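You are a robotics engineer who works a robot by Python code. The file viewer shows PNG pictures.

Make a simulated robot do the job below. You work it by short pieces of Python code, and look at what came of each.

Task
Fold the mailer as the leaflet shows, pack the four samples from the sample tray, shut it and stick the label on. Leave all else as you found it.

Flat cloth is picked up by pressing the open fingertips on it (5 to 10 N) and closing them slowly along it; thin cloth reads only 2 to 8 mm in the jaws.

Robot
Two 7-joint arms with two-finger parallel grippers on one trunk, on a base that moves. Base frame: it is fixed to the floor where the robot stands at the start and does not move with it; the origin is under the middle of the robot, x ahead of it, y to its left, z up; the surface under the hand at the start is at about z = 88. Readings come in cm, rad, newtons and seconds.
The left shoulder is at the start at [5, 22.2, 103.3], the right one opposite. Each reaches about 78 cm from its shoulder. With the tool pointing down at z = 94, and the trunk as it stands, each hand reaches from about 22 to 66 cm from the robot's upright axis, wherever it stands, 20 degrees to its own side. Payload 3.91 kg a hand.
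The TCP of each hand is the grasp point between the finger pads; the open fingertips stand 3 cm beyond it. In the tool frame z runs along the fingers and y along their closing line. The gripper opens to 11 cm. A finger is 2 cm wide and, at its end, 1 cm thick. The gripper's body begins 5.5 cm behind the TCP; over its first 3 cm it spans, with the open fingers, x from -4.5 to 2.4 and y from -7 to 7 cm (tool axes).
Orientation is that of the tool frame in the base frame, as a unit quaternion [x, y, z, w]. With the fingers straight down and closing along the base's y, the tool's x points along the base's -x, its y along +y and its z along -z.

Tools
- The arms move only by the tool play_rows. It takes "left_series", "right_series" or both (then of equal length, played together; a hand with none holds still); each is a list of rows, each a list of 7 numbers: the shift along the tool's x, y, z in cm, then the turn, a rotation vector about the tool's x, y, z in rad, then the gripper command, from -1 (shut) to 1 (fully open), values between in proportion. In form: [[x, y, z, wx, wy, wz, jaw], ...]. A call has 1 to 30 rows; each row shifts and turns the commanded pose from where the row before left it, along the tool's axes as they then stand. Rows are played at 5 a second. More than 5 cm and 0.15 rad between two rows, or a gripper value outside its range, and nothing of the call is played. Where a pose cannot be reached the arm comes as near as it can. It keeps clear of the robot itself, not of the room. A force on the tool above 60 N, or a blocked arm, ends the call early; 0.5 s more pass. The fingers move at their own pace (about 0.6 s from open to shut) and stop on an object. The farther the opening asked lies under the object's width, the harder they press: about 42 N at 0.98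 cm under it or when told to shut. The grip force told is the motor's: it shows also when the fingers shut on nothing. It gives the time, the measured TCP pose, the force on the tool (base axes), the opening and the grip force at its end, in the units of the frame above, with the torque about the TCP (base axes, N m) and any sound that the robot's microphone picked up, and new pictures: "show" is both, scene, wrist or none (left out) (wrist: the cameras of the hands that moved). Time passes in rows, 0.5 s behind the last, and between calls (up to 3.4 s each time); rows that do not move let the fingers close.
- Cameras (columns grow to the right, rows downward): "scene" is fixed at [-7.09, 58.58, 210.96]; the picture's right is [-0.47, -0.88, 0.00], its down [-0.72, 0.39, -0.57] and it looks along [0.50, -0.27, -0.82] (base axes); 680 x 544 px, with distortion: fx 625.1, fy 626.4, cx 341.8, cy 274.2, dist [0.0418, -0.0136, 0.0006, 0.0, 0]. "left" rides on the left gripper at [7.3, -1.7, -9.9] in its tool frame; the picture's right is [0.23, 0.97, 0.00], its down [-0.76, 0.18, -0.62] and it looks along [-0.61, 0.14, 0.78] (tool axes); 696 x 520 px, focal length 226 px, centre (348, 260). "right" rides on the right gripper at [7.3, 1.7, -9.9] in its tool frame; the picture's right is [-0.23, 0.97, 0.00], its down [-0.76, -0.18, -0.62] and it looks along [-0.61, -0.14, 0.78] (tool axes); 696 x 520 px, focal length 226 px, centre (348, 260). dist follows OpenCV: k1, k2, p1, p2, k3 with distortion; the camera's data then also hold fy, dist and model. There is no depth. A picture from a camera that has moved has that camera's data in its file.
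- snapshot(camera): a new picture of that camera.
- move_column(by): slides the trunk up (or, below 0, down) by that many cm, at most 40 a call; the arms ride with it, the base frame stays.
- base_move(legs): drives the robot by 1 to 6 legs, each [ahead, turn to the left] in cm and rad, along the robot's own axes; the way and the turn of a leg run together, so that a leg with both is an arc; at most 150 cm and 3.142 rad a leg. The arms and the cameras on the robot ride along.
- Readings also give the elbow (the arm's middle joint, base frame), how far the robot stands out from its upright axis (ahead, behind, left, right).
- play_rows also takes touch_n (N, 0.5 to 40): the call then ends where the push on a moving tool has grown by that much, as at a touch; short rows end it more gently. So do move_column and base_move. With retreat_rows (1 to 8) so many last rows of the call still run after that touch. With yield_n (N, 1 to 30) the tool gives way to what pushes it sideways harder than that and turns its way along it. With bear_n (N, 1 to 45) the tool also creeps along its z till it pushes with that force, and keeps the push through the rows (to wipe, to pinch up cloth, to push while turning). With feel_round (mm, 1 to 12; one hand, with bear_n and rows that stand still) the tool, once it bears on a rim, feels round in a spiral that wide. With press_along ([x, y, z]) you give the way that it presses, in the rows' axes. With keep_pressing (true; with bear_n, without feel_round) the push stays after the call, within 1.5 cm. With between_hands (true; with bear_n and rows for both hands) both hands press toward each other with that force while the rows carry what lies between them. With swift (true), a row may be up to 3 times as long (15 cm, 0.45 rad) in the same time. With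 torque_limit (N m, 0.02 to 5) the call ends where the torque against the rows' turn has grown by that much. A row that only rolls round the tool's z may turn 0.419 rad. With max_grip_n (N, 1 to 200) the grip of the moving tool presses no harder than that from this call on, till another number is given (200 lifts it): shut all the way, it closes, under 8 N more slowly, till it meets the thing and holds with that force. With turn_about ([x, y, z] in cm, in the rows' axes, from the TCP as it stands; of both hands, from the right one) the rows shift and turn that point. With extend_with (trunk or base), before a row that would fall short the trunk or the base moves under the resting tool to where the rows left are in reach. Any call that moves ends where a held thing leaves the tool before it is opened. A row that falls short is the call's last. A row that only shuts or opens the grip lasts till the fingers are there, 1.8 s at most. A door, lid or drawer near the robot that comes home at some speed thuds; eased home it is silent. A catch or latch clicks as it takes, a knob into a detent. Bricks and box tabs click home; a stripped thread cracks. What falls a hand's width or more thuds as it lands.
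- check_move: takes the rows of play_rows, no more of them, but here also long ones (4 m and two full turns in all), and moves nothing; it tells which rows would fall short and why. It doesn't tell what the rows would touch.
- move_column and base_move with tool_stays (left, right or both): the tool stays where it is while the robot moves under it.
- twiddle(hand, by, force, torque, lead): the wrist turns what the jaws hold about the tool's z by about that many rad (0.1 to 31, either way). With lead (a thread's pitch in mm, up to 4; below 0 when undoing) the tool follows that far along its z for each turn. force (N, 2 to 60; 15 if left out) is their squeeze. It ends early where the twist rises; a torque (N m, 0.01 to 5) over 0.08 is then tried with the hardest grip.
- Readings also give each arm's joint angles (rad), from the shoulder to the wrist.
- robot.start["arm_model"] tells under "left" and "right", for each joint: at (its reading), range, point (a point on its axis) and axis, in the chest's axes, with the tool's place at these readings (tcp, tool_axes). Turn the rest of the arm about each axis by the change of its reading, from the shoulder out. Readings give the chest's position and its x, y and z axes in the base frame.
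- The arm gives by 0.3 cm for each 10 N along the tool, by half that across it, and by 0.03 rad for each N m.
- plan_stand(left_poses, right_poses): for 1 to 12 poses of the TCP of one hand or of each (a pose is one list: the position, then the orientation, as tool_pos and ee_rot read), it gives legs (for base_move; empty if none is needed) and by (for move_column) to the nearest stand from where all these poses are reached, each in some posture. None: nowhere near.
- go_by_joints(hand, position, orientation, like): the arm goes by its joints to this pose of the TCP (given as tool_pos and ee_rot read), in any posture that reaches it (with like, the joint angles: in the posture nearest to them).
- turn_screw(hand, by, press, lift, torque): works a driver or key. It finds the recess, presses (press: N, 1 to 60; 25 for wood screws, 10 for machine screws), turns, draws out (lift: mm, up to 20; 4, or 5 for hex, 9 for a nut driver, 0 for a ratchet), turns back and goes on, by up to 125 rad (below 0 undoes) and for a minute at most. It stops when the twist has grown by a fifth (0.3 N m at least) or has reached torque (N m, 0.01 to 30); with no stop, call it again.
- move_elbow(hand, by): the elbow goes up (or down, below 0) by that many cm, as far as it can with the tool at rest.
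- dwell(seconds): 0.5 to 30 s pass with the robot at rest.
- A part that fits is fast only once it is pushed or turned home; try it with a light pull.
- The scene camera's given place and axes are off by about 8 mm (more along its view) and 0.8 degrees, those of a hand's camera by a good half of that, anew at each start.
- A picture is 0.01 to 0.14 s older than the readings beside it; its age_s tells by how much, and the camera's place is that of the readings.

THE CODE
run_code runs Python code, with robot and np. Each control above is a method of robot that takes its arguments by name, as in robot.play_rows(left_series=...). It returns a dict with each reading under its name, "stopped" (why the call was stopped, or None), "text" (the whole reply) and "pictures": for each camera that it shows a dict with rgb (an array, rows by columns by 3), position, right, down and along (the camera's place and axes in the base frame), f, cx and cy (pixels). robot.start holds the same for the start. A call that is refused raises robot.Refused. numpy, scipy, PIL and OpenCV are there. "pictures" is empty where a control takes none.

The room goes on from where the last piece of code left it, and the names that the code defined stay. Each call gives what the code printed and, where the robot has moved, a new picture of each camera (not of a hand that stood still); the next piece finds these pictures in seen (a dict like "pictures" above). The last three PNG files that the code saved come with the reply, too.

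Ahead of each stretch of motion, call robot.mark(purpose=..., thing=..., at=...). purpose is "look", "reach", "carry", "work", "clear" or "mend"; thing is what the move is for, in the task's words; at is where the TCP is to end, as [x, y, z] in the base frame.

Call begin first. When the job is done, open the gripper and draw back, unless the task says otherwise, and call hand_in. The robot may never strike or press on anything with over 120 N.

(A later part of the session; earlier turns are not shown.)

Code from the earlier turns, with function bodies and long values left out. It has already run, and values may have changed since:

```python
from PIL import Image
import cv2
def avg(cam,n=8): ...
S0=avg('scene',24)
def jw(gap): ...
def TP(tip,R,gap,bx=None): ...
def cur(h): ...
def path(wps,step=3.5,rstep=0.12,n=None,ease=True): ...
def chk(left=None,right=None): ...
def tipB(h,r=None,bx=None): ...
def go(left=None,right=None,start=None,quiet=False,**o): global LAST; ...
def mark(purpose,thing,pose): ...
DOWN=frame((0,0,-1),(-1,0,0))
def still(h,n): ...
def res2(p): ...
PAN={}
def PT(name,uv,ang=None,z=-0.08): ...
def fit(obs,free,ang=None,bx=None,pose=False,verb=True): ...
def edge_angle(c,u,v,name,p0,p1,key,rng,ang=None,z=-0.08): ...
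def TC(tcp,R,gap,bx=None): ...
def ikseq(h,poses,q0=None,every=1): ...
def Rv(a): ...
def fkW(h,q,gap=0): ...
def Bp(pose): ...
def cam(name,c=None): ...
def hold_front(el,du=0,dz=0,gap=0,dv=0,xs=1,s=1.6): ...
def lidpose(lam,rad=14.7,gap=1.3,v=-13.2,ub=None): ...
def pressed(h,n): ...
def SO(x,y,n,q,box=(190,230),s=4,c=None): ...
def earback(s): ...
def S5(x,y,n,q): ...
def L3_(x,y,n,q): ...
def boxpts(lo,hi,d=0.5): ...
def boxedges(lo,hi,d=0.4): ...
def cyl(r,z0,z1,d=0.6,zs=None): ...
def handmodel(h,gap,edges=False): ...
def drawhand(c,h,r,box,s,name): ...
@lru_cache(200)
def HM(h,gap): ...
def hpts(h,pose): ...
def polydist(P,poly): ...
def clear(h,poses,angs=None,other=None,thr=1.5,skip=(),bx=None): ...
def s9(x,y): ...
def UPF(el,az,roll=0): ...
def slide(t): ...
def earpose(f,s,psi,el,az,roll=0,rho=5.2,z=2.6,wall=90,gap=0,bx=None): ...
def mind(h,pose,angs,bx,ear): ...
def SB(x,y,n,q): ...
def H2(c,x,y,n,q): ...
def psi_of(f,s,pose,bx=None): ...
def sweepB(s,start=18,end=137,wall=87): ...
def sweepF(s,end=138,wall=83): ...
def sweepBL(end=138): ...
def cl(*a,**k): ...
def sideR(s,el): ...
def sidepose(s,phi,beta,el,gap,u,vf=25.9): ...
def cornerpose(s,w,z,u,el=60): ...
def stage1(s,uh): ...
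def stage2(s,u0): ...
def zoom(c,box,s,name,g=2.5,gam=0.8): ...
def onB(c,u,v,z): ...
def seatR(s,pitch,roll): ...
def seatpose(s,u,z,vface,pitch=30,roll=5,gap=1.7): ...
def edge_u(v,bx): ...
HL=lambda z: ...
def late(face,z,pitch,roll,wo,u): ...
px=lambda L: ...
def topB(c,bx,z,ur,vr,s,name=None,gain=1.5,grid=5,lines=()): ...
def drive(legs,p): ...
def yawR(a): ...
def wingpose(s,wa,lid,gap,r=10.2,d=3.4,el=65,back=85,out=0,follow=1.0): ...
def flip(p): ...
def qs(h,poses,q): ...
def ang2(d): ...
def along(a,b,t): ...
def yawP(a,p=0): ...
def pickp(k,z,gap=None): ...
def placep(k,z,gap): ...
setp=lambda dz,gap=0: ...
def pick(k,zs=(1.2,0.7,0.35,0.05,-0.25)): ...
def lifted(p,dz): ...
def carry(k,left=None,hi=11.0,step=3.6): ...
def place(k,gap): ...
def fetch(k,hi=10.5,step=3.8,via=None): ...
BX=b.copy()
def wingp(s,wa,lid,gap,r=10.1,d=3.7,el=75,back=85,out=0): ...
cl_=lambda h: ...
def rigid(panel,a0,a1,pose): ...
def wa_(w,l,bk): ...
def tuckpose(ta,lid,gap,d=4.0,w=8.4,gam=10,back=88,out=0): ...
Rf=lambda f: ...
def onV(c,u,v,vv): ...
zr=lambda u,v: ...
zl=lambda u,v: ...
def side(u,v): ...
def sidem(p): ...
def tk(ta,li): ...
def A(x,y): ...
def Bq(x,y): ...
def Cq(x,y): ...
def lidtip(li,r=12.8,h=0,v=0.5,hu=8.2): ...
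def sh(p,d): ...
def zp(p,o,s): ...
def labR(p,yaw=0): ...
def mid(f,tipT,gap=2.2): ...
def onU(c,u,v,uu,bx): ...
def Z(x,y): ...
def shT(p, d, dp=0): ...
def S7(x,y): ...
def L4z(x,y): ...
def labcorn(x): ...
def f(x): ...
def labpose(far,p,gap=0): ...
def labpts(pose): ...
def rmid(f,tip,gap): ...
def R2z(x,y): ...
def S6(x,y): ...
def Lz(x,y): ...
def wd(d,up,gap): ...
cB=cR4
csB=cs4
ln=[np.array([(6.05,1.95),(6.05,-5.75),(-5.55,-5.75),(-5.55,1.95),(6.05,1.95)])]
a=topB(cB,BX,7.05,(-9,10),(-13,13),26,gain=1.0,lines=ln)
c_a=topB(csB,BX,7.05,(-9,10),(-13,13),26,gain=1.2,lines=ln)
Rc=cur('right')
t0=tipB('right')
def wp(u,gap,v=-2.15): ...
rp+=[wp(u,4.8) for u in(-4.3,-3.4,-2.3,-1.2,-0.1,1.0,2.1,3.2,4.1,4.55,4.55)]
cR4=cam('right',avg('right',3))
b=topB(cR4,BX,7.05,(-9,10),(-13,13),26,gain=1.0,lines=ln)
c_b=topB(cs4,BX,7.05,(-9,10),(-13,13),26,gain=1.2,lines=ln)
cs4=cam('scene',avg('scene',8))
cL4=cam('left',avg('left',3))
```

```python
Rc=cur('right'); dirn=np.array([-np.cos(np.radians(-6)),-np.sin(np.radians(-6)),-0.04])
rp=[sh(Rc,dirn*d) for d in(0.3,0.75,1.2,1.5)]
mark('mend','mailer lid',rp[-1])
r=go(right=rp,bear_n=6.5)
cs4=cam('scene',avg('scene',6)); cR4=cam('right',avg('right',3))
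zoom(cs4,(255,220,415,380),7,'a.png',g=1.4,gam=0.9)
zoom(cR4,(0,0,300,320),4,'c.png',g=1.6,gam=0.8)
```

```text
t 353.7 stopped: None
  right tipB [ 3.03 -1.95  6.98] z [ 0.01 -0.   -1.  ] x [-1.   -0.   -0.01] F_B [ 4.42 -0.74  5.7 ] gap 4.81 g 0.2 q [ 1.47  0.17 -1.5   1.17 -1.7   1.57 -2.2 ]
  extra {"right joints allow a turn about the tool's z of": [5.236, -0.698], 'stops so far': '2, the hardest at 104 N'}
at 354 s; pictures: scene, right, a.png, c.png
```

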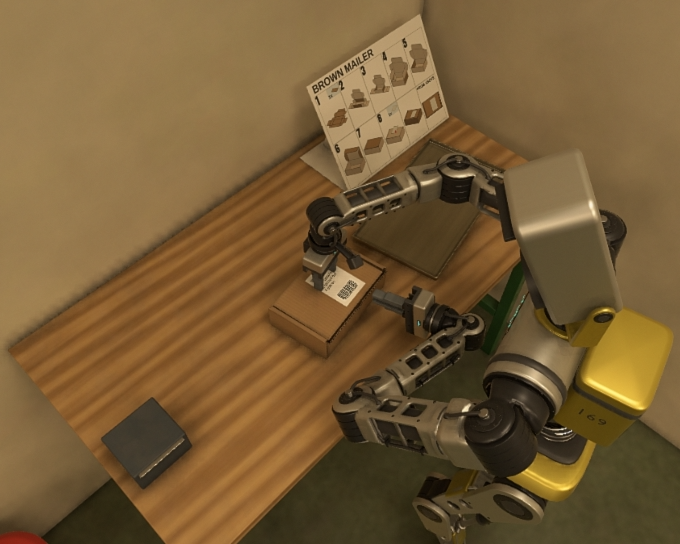

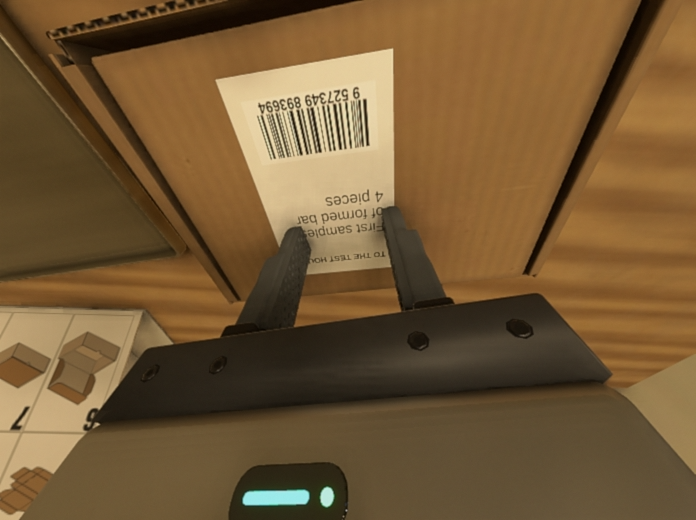

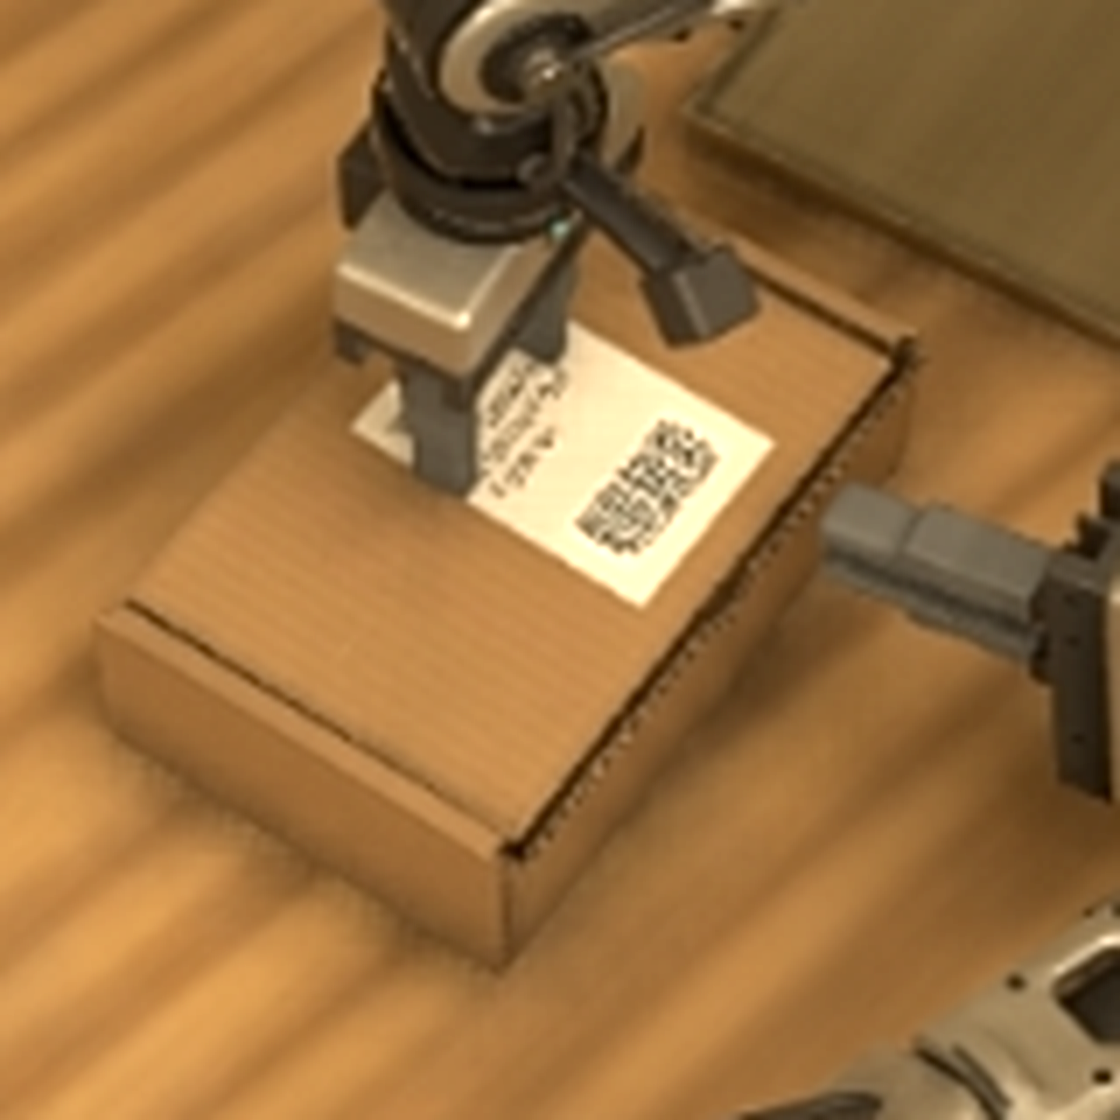

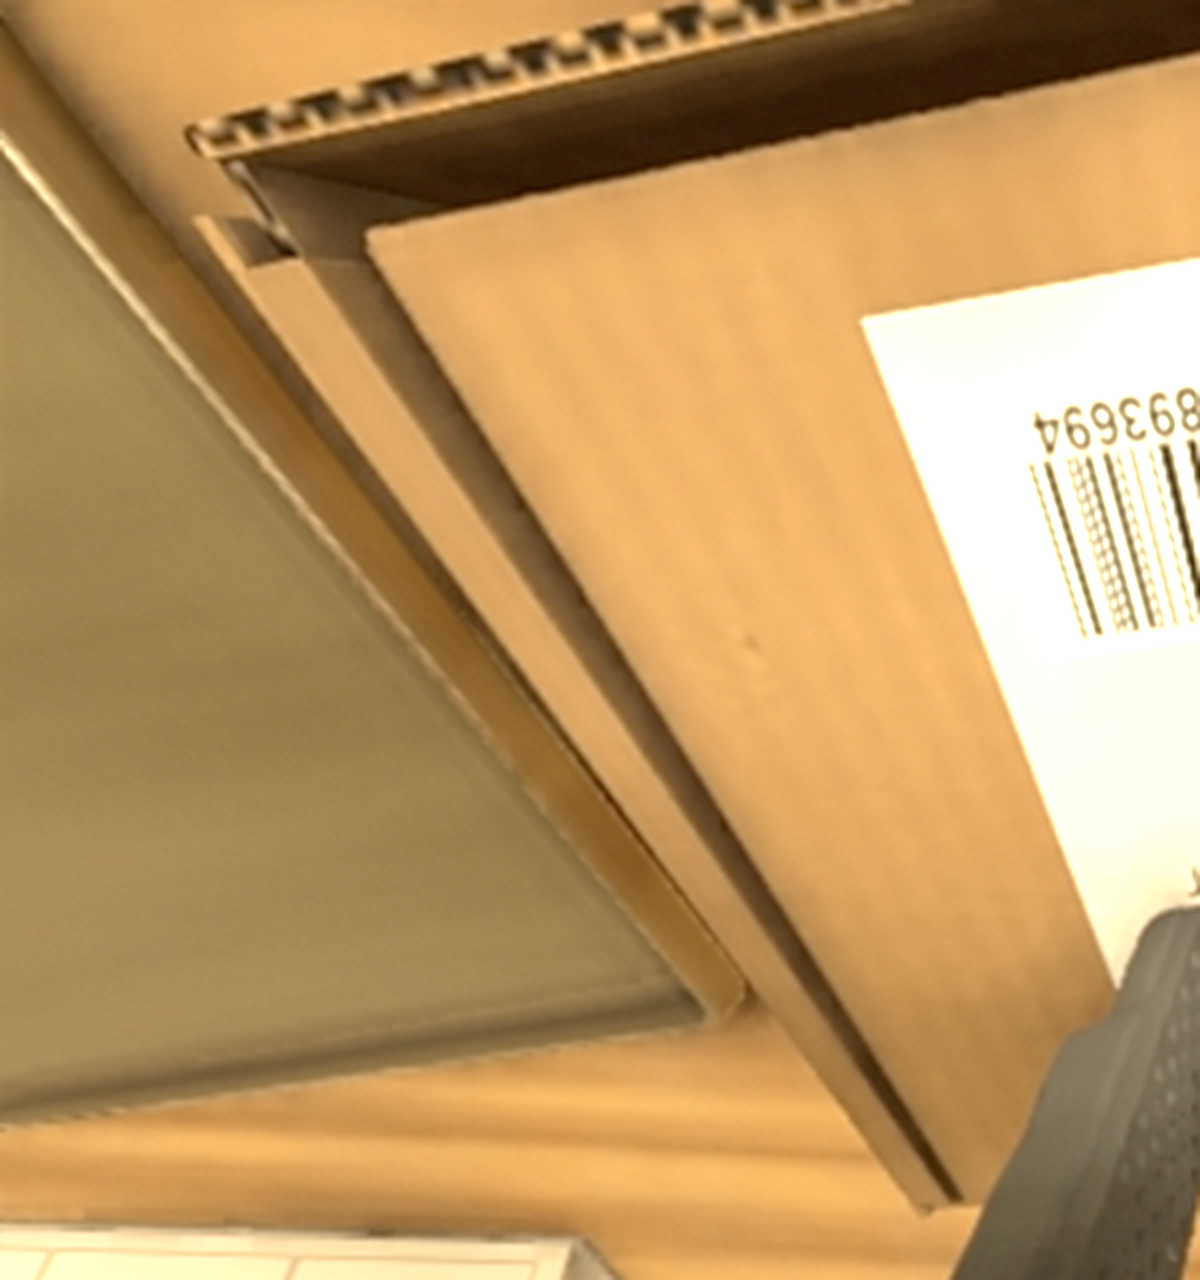

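```python
Rc=cur('right'); Lc=cur('left')
R1=lifted(Rc,3.0); R1=(R1[0],R1[1],jw(5.0))
R2_=TP((-4,-13,22),DOWN,9)
L1=sh(Lc,(-0.8,2.0,2.0)); L1=(L1[0],L1[1],jw(1.5))
L2=TP((-12,19,20),labR(22,-5),9)
n=12
rp=path([Rc,R1,R2_],n=n); lp=path([Lc,L1,L2],n=n)
res=chk(left=lp,right=rp); clear('left',lp,other=rp,thr=3); clear('right',rp[1:],other=lp[1:],thr=3)
if 'every row' in res['text']:
    mark('clear','mailer',R2_)
    r=go(left=lp,right=rp)
    csF=cam('scene',avg('scene',10)); cR4=cam('right',avg('right',3)); cL4=cam('left',avg('left',3))
    zoom(csF,(250,215,410,375),7,'a.png',g=1.4,gam=0.9)
    zoom(cR4,(250,0,696,330),3,'b.png',g=1.2,gam=0.9)
    S0rgb=S0['rgb'] if 'rgb' in S0 else None
    Image.fromarray(np.hstack([S0rgb,csF['rgb']])).save('c.png')
```

```text
12 rows: left hand would fall short: row 7, 8, 9, 10, 11, 12 (row 7: joint 4, 6 at its end (1 is at the shoulder); short by 2.3 cm and 0.035 rad; the last pose is in reach with the trunk moved by -25.0 cm; with extend_with the robot looks for a place from which the rows are in reach)
left clearance (cm,row): {'finger-front': (2.2, 0)}
right clearance (cm,row): {'finger-lid': (2.4, 0)}
at 354 s; pictures: scene
```

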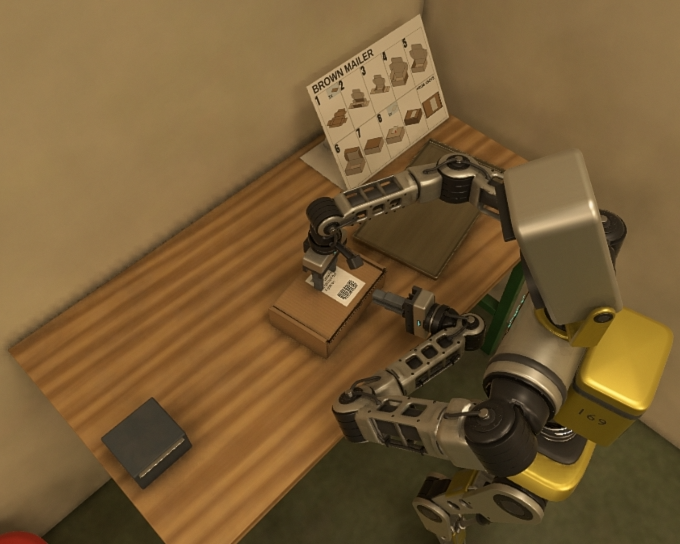

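```python
L1=sh(Lc,(0.6,2.0,2.8)); L1=(L1[0],L1[1],jw(1.2))
L15=TP((-5.5,10,16),labR(16,-3),4)
L2=TP((-2.5,25,19),labR(22,-8),9)
n=13
rp=path([Rc,R1,R2_],n=n); lp=path([Lc,L1,L15,L2],n=n)
res=chk(left=lp,right=rp); o1=clear('left',lp,other=rp,thr=3.5); o2=clear('right',rp[1:],other=lp[1:],thr=3.5)
ok='every row' in res['text'] and all(v[0]>=1.8 for v in list(o1.values())+list(o2.values()))
print(ok)
if ok:
    mark('clear','mailer',R2_)
    r=go(left=lp,right=rp)
    csF=cam('scene',avg('scene',10)); cR4=cam('right',avg('right',3)); cL4=cam('left',avg('left',3))
    zoom(csF,(250,215,410,375),7,'a.png',g=1.4,gam=0.9)
    zoom(cR4,(250,0,696,330),3,'b.png',g=1.2,gam=0.9)
    Image.fromarray(np.hstack([S0['rgb'],csF['rgb']])).save('c.png')
```

```text
13 rows: left hand would fall short: row 8, 9, 10, 11, 12, 13 (row 8: joint 4 at its end (1 is at the shoulder); short by 1.0 cm and 0.017 rad; the last pose is in reach with the trunk moved by -15.0 cm; with extend_with the robot looks for a place from which the rows are in reach)
left clearance (cm,row): {'finger-front': (2.1, 0), 'finger-lid': (3.4, 0), 'finger-tuck': (3.4, 0)}
right clearance (cm,row): {'finger-lid': (2.2, 0)}
False
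at 354 s; pictures: scene
```

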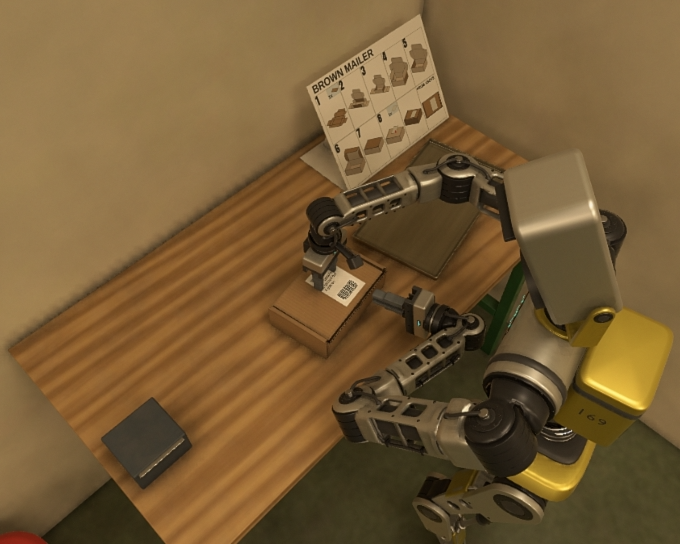

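```python
L1=TP((-8.3,0,13),labR(17,-2),1.2)
L15=TP((-5.0,10,17.5),labR(40,-6),4)
L2=TP((-2.5,23,20),labR(55,-10),9)
n=14
rp=path([Rc,R1,R2_],n=n); lp=path([Lc,L1,L15,L2],n=n)
res=chk(left=lp,right=rp); o1=clear('left',lp,other=rp,thr=3.5); o2=clear('right',rp[1:],other=lp[1:],thr=3.5)
ok='every row' in res['text'] and all(v[0]>=1.8 for v in list(o1.values())+list(o2.values()))
print(ok)
if ok:
    mark('clear','mailer',R2_)
    r=go(left=lp,right=rp)
    csF=cam('scene',avg('scene',10)); cR4=cam('right',avg('right',3)); cL4=cam('left',avg('left',3))
    zoom(csF,(250,215,410,375),7,'a.png',g=1.4,gam=0.9)
    zoom(cR4,(250,0,696,330),3,'b.png',g=1.2,gam=0.9)
    Image.fromarray(np.hstack([S0['rgb'],csF['rgb']])).save('c.png')
```

```text
14 rows: every row is in reach
left clearance (cm,row): {'finger-front': (2.0, 0), 'finger-lid': (3.3, 0), 'finger-tuck': (3.3, 0)}
right clearance (cm,row): {'finger-lid': (2.0, 0)}
True
t 357.2 stopped: None
  left tipB [-2.61 22.98 20.19] z [ 0.57 -0.09 -0.82] x [0.17 0.98 0.01] F_B [ 0.39 -0.14 -0.9 ] gap 8.98 g 0.1 q [ 1.01  0.95 -0.67  2.26  1.06 -1.74 -0.72]
  right tipB [ -4.13 -13.11  21.78] z [-0.01 -0.   -1.  ] x [-1.   -0.    0.01] F_B [ 0.01 -0.72  0.2 ] gap 9.02 g 0.0 q [ 1.77  0.59 -1.46  1.61 -1.39  1.79 -2.14]
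  extra {"left joints allow a turn about the tool's z of": [2.269, -3.84], "right joints allow a turn about the tool's z of": [5.236, -0.873], 'stops so far': '2, the hardest at 104 N'}
at 357 s; pictures: scene, right, left, a.png, b.png, c.png
```

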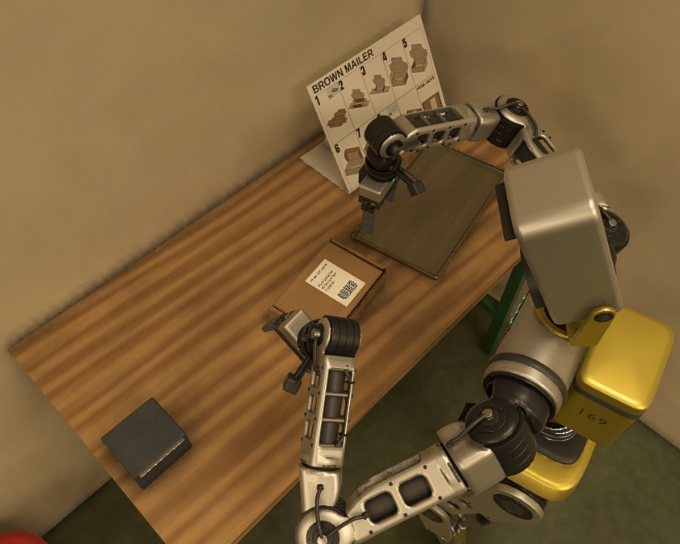

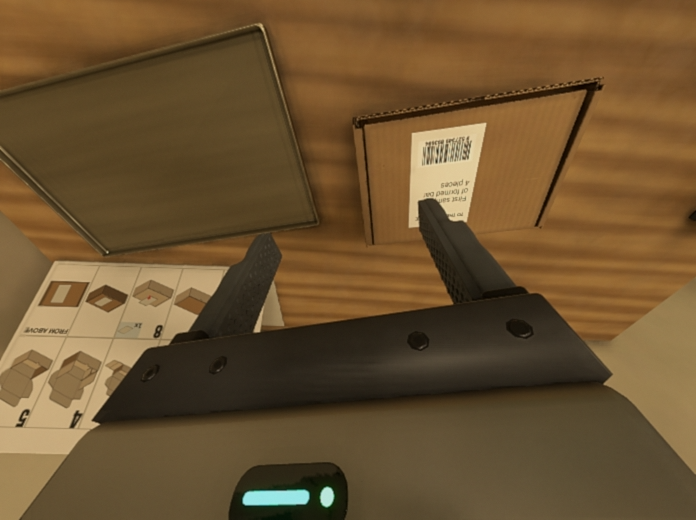

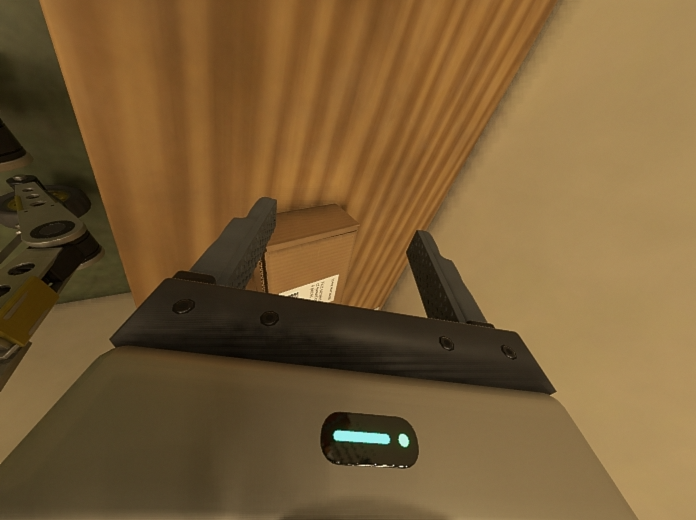

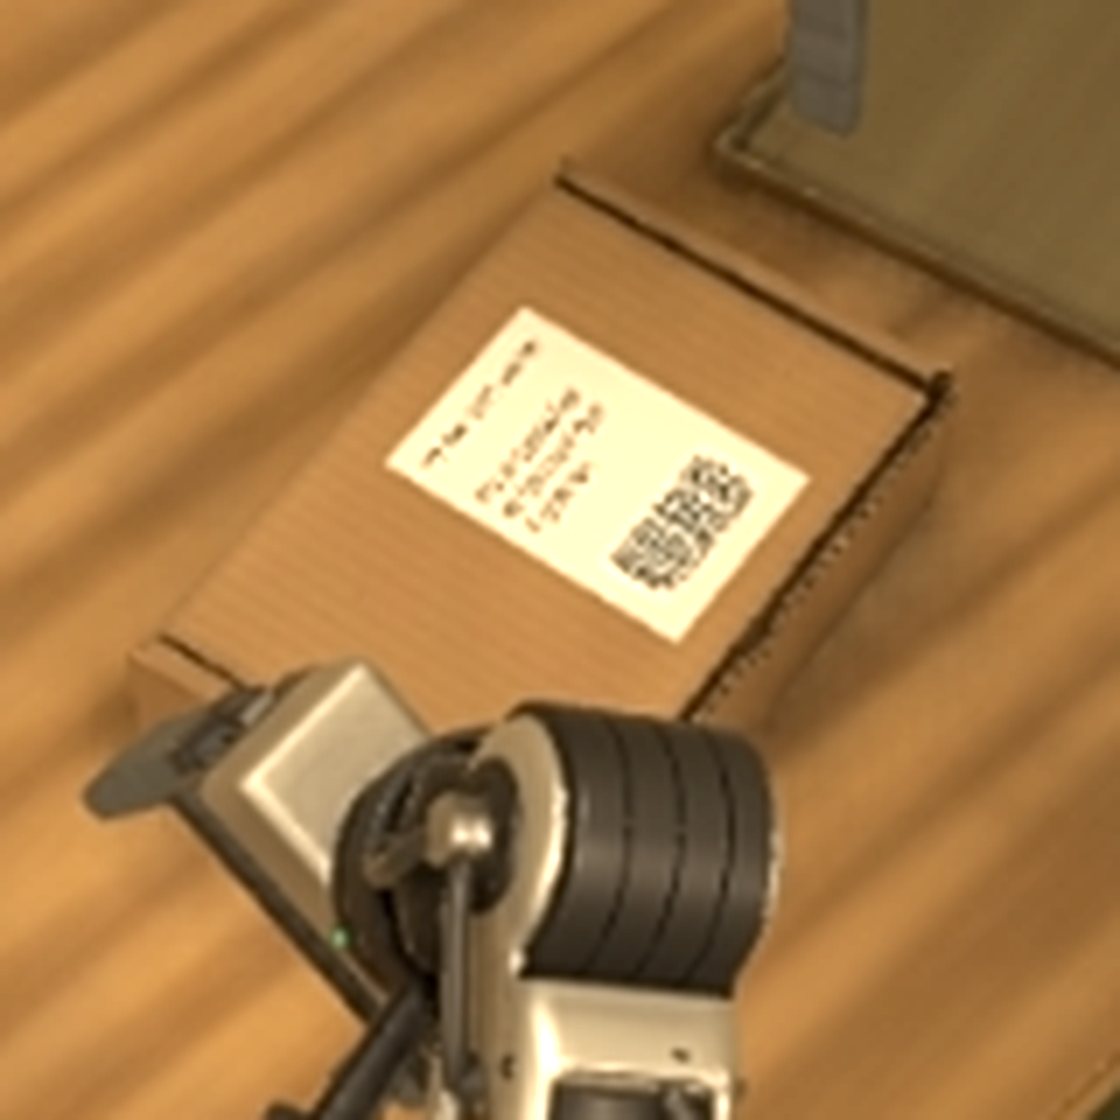

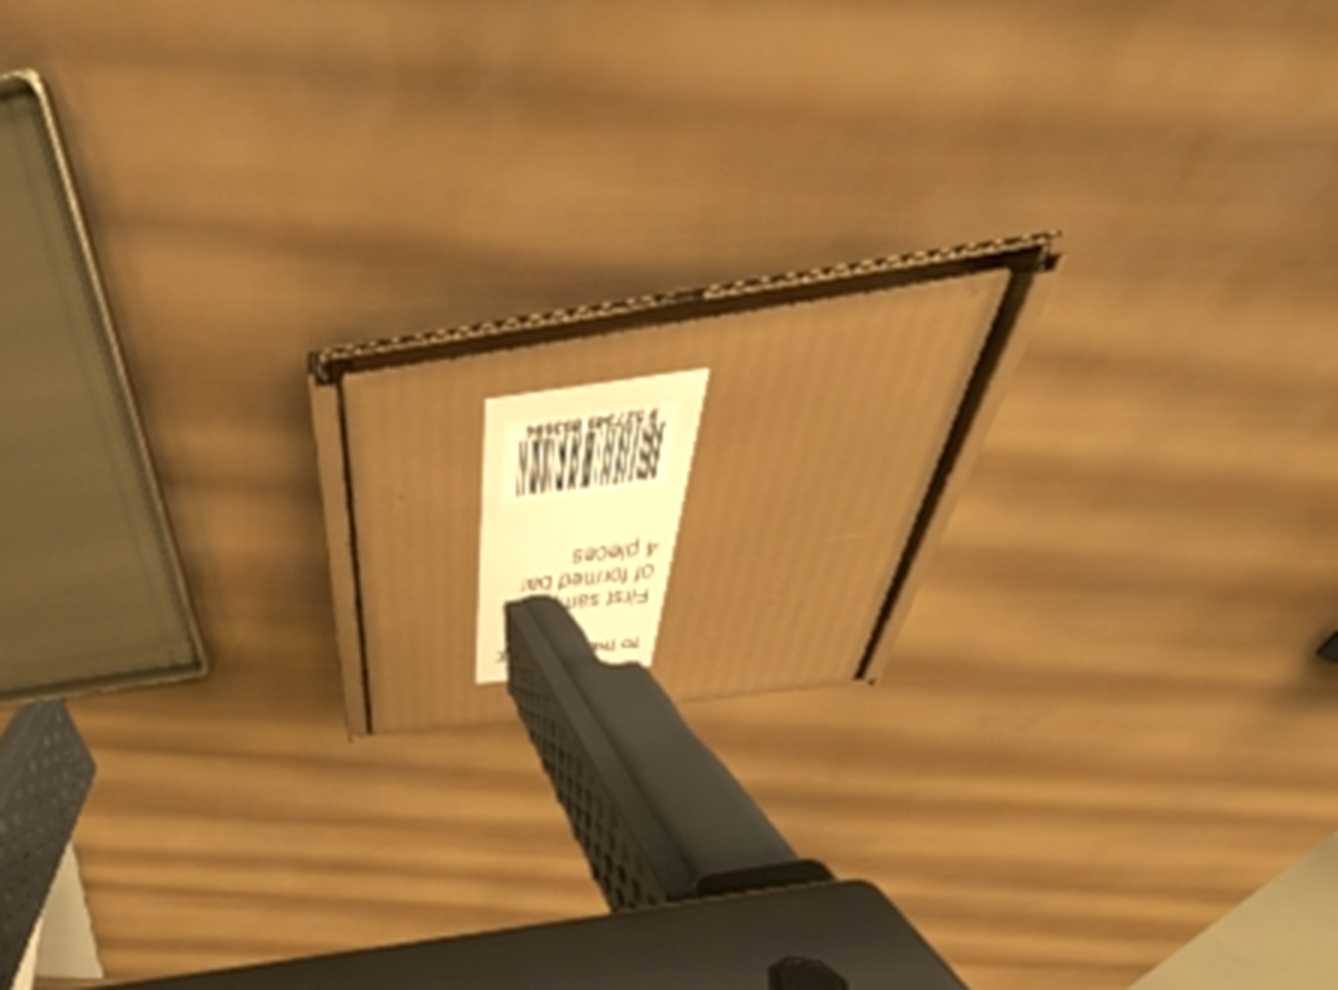

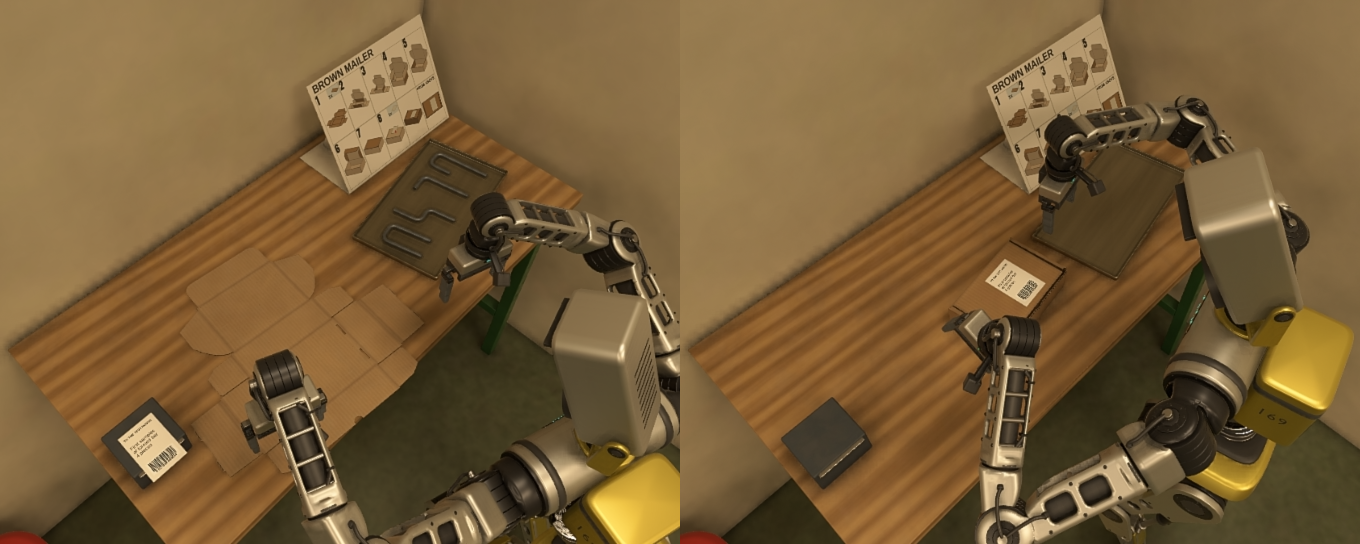

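```python
before=cam('right',avg('right',4))
r=robot.dwell(seconds=3)
after=cam('right',avg('right',8))
d=np.abs(cv2.GaussianBlur(before['rgb'].astype(np.float32),(0,0),1)-cv2.GaussianBlur(after['rgb'].astype(np.float32),(0,0),1))[70:250,345:610]
print('change in box region: max %.1f mean %.2f'%(d.max(),d.mean()))
zoom(after,(25,255,215,345),7,'a.png',g=1.3,gam=1.0)
def Z3(x,y): return (250+x/3-0.5,y/3-0.5)
def S7b(x,y): return (250+x/7-0.5,215+y/7-0.5)
box=np.array([onB(after,*Z3(*p),7.3) for p in[(312,355),(1060,235),(873,683),(350,739)]])   # FR FL BL BR
cen=box.mean(0); ev=(box[1]+box[2]-box[0]-box[3]); ev/=np.linalg.norm(ev); eu=np.array([ev[1],-ev[0],0])
lab=[onB(csF,*S7b(*p),z) for p,z in[((811,478),6.75),((678,643),6.75),((384,463),7.15),((524,305),7.15)]]
print('box corners',[(round((p-cen)@eu,1),round((p-cen)@ev,1)) for p in box])
print('label corners',[(round((p-cen)@eu,1),round((p-cen)@ev,1)) for p in lab])
```

```text
change in box region: max 74.4 mean 2.87
box corners [(np.float64(-8.0), np.float64(-11.7)), (np.float64(-8.0), np.float64(11.6)), (np.float64(8.0), np.float64(11.9)), (np.float64(8.0), np.float64(-11.8))]
label corners [(np.float64(-5.6), np.float64(-5.8)), (np.float64(-5.5), np.float64(1.8)), (np.float64(6.0), np.float64(1.8)), (np.float64(5.9), np.float64(-6.0))]
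at 360 s; pictures: scene, a.png
```

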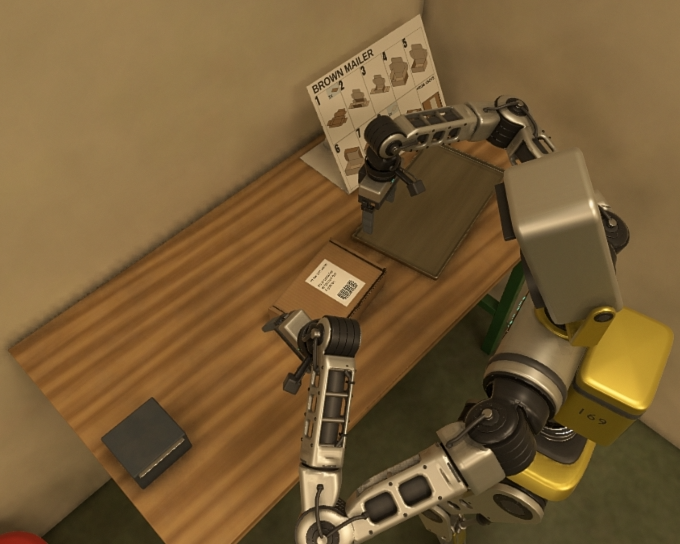

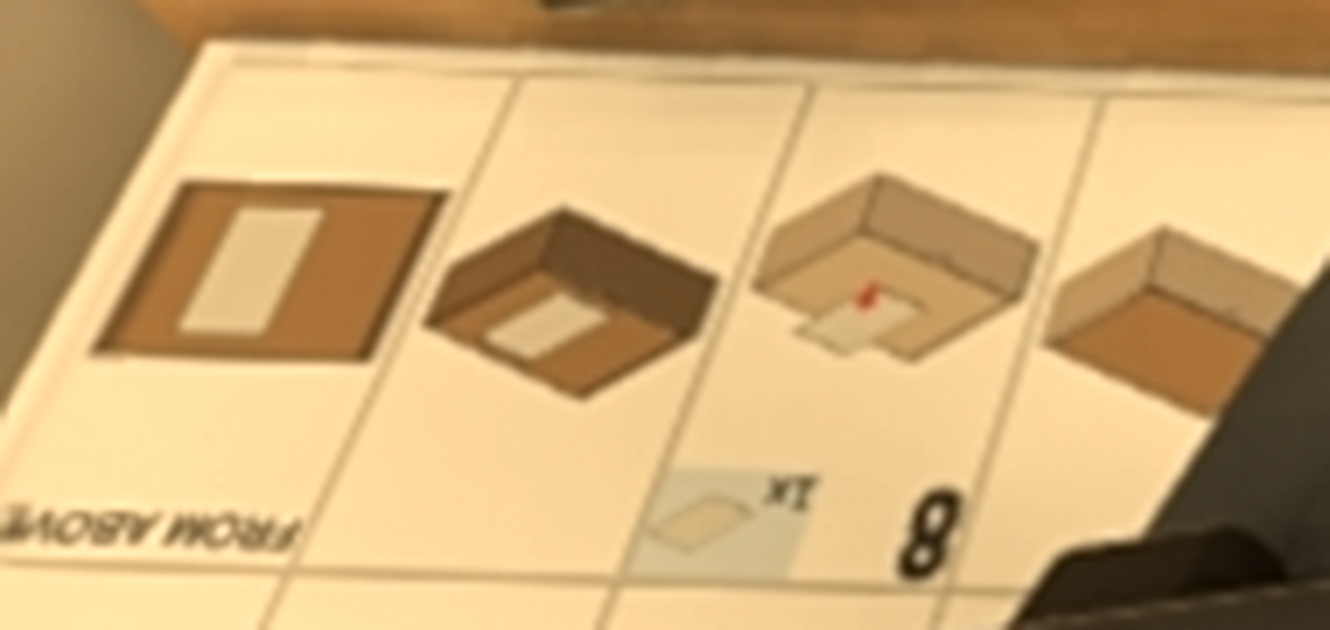

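```python
csG=cam('scene',avg('scene',10))
g=lambda c:cv2.GaussianBlur(cv2.cvtColor(c['rgb'].astype(np.uint8),cv2.COLOR_RGB2GRAY).astype(np.float32),(0,0),0.8)
d=np.abs(g(csF)-g(csG))[238:312,285:390]; print('scene: change on box max %.1f mean %.2f'%(d.max(),d.mean()))
print('hand camera moved by',np.round(np.array(after['position'])-np.array(before['position']),2))
def shift(a,b,box):
    x0,y0,x1,y1=box; W=np.eye(2,3,dtype=np.float32)
    _,W=cv2.findTransformECC(g(a)[y0:y1,x0:x1],g(b)[y0:y1,x0:x1],W,cv2.MOTION_TRANSLATION); return W[:,2].round(2)
print('label',shift(before,after,(400,115,495,190)),'box corner',shift(before,after,(575,68,615,100)),'tray',shift(before,after,(235,15,285,60)))
print('scene label',shift(csF,csG,(325,270,372,310)))
zoom(after,(330,50,630,270),4,'a.png',g=1.3,gam=0.9)
```

```text
scene: change on box max 2.7 mean 0.33
hand camera moved by [-0.01  0.04  0.01]
label [-0.39 -0.36] box corner [-0.48 -0.18] tray [-0.44 -0.18]
scene label [ 0.01 -0.  ]
at 360 s; pictures: a.png
```

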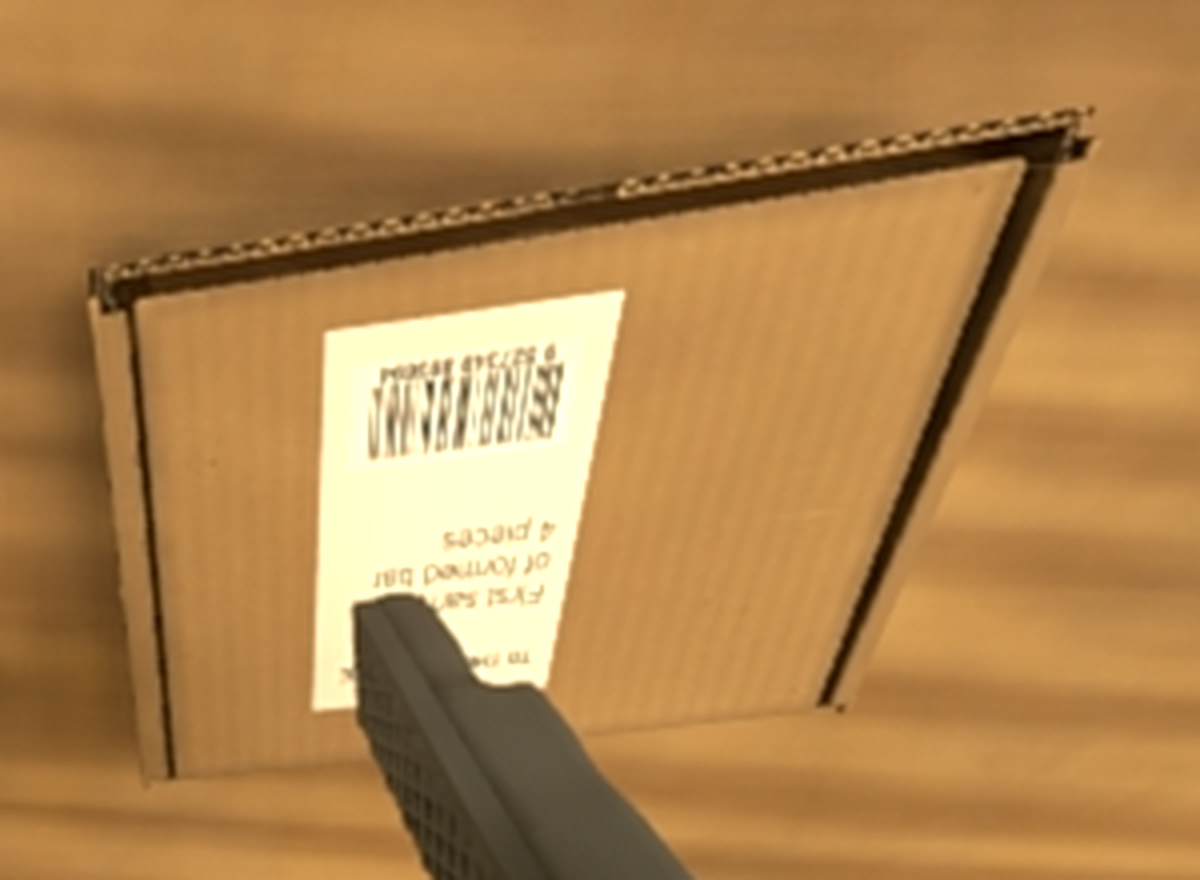

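Request:
hand_in()

```text
Handed in.
```

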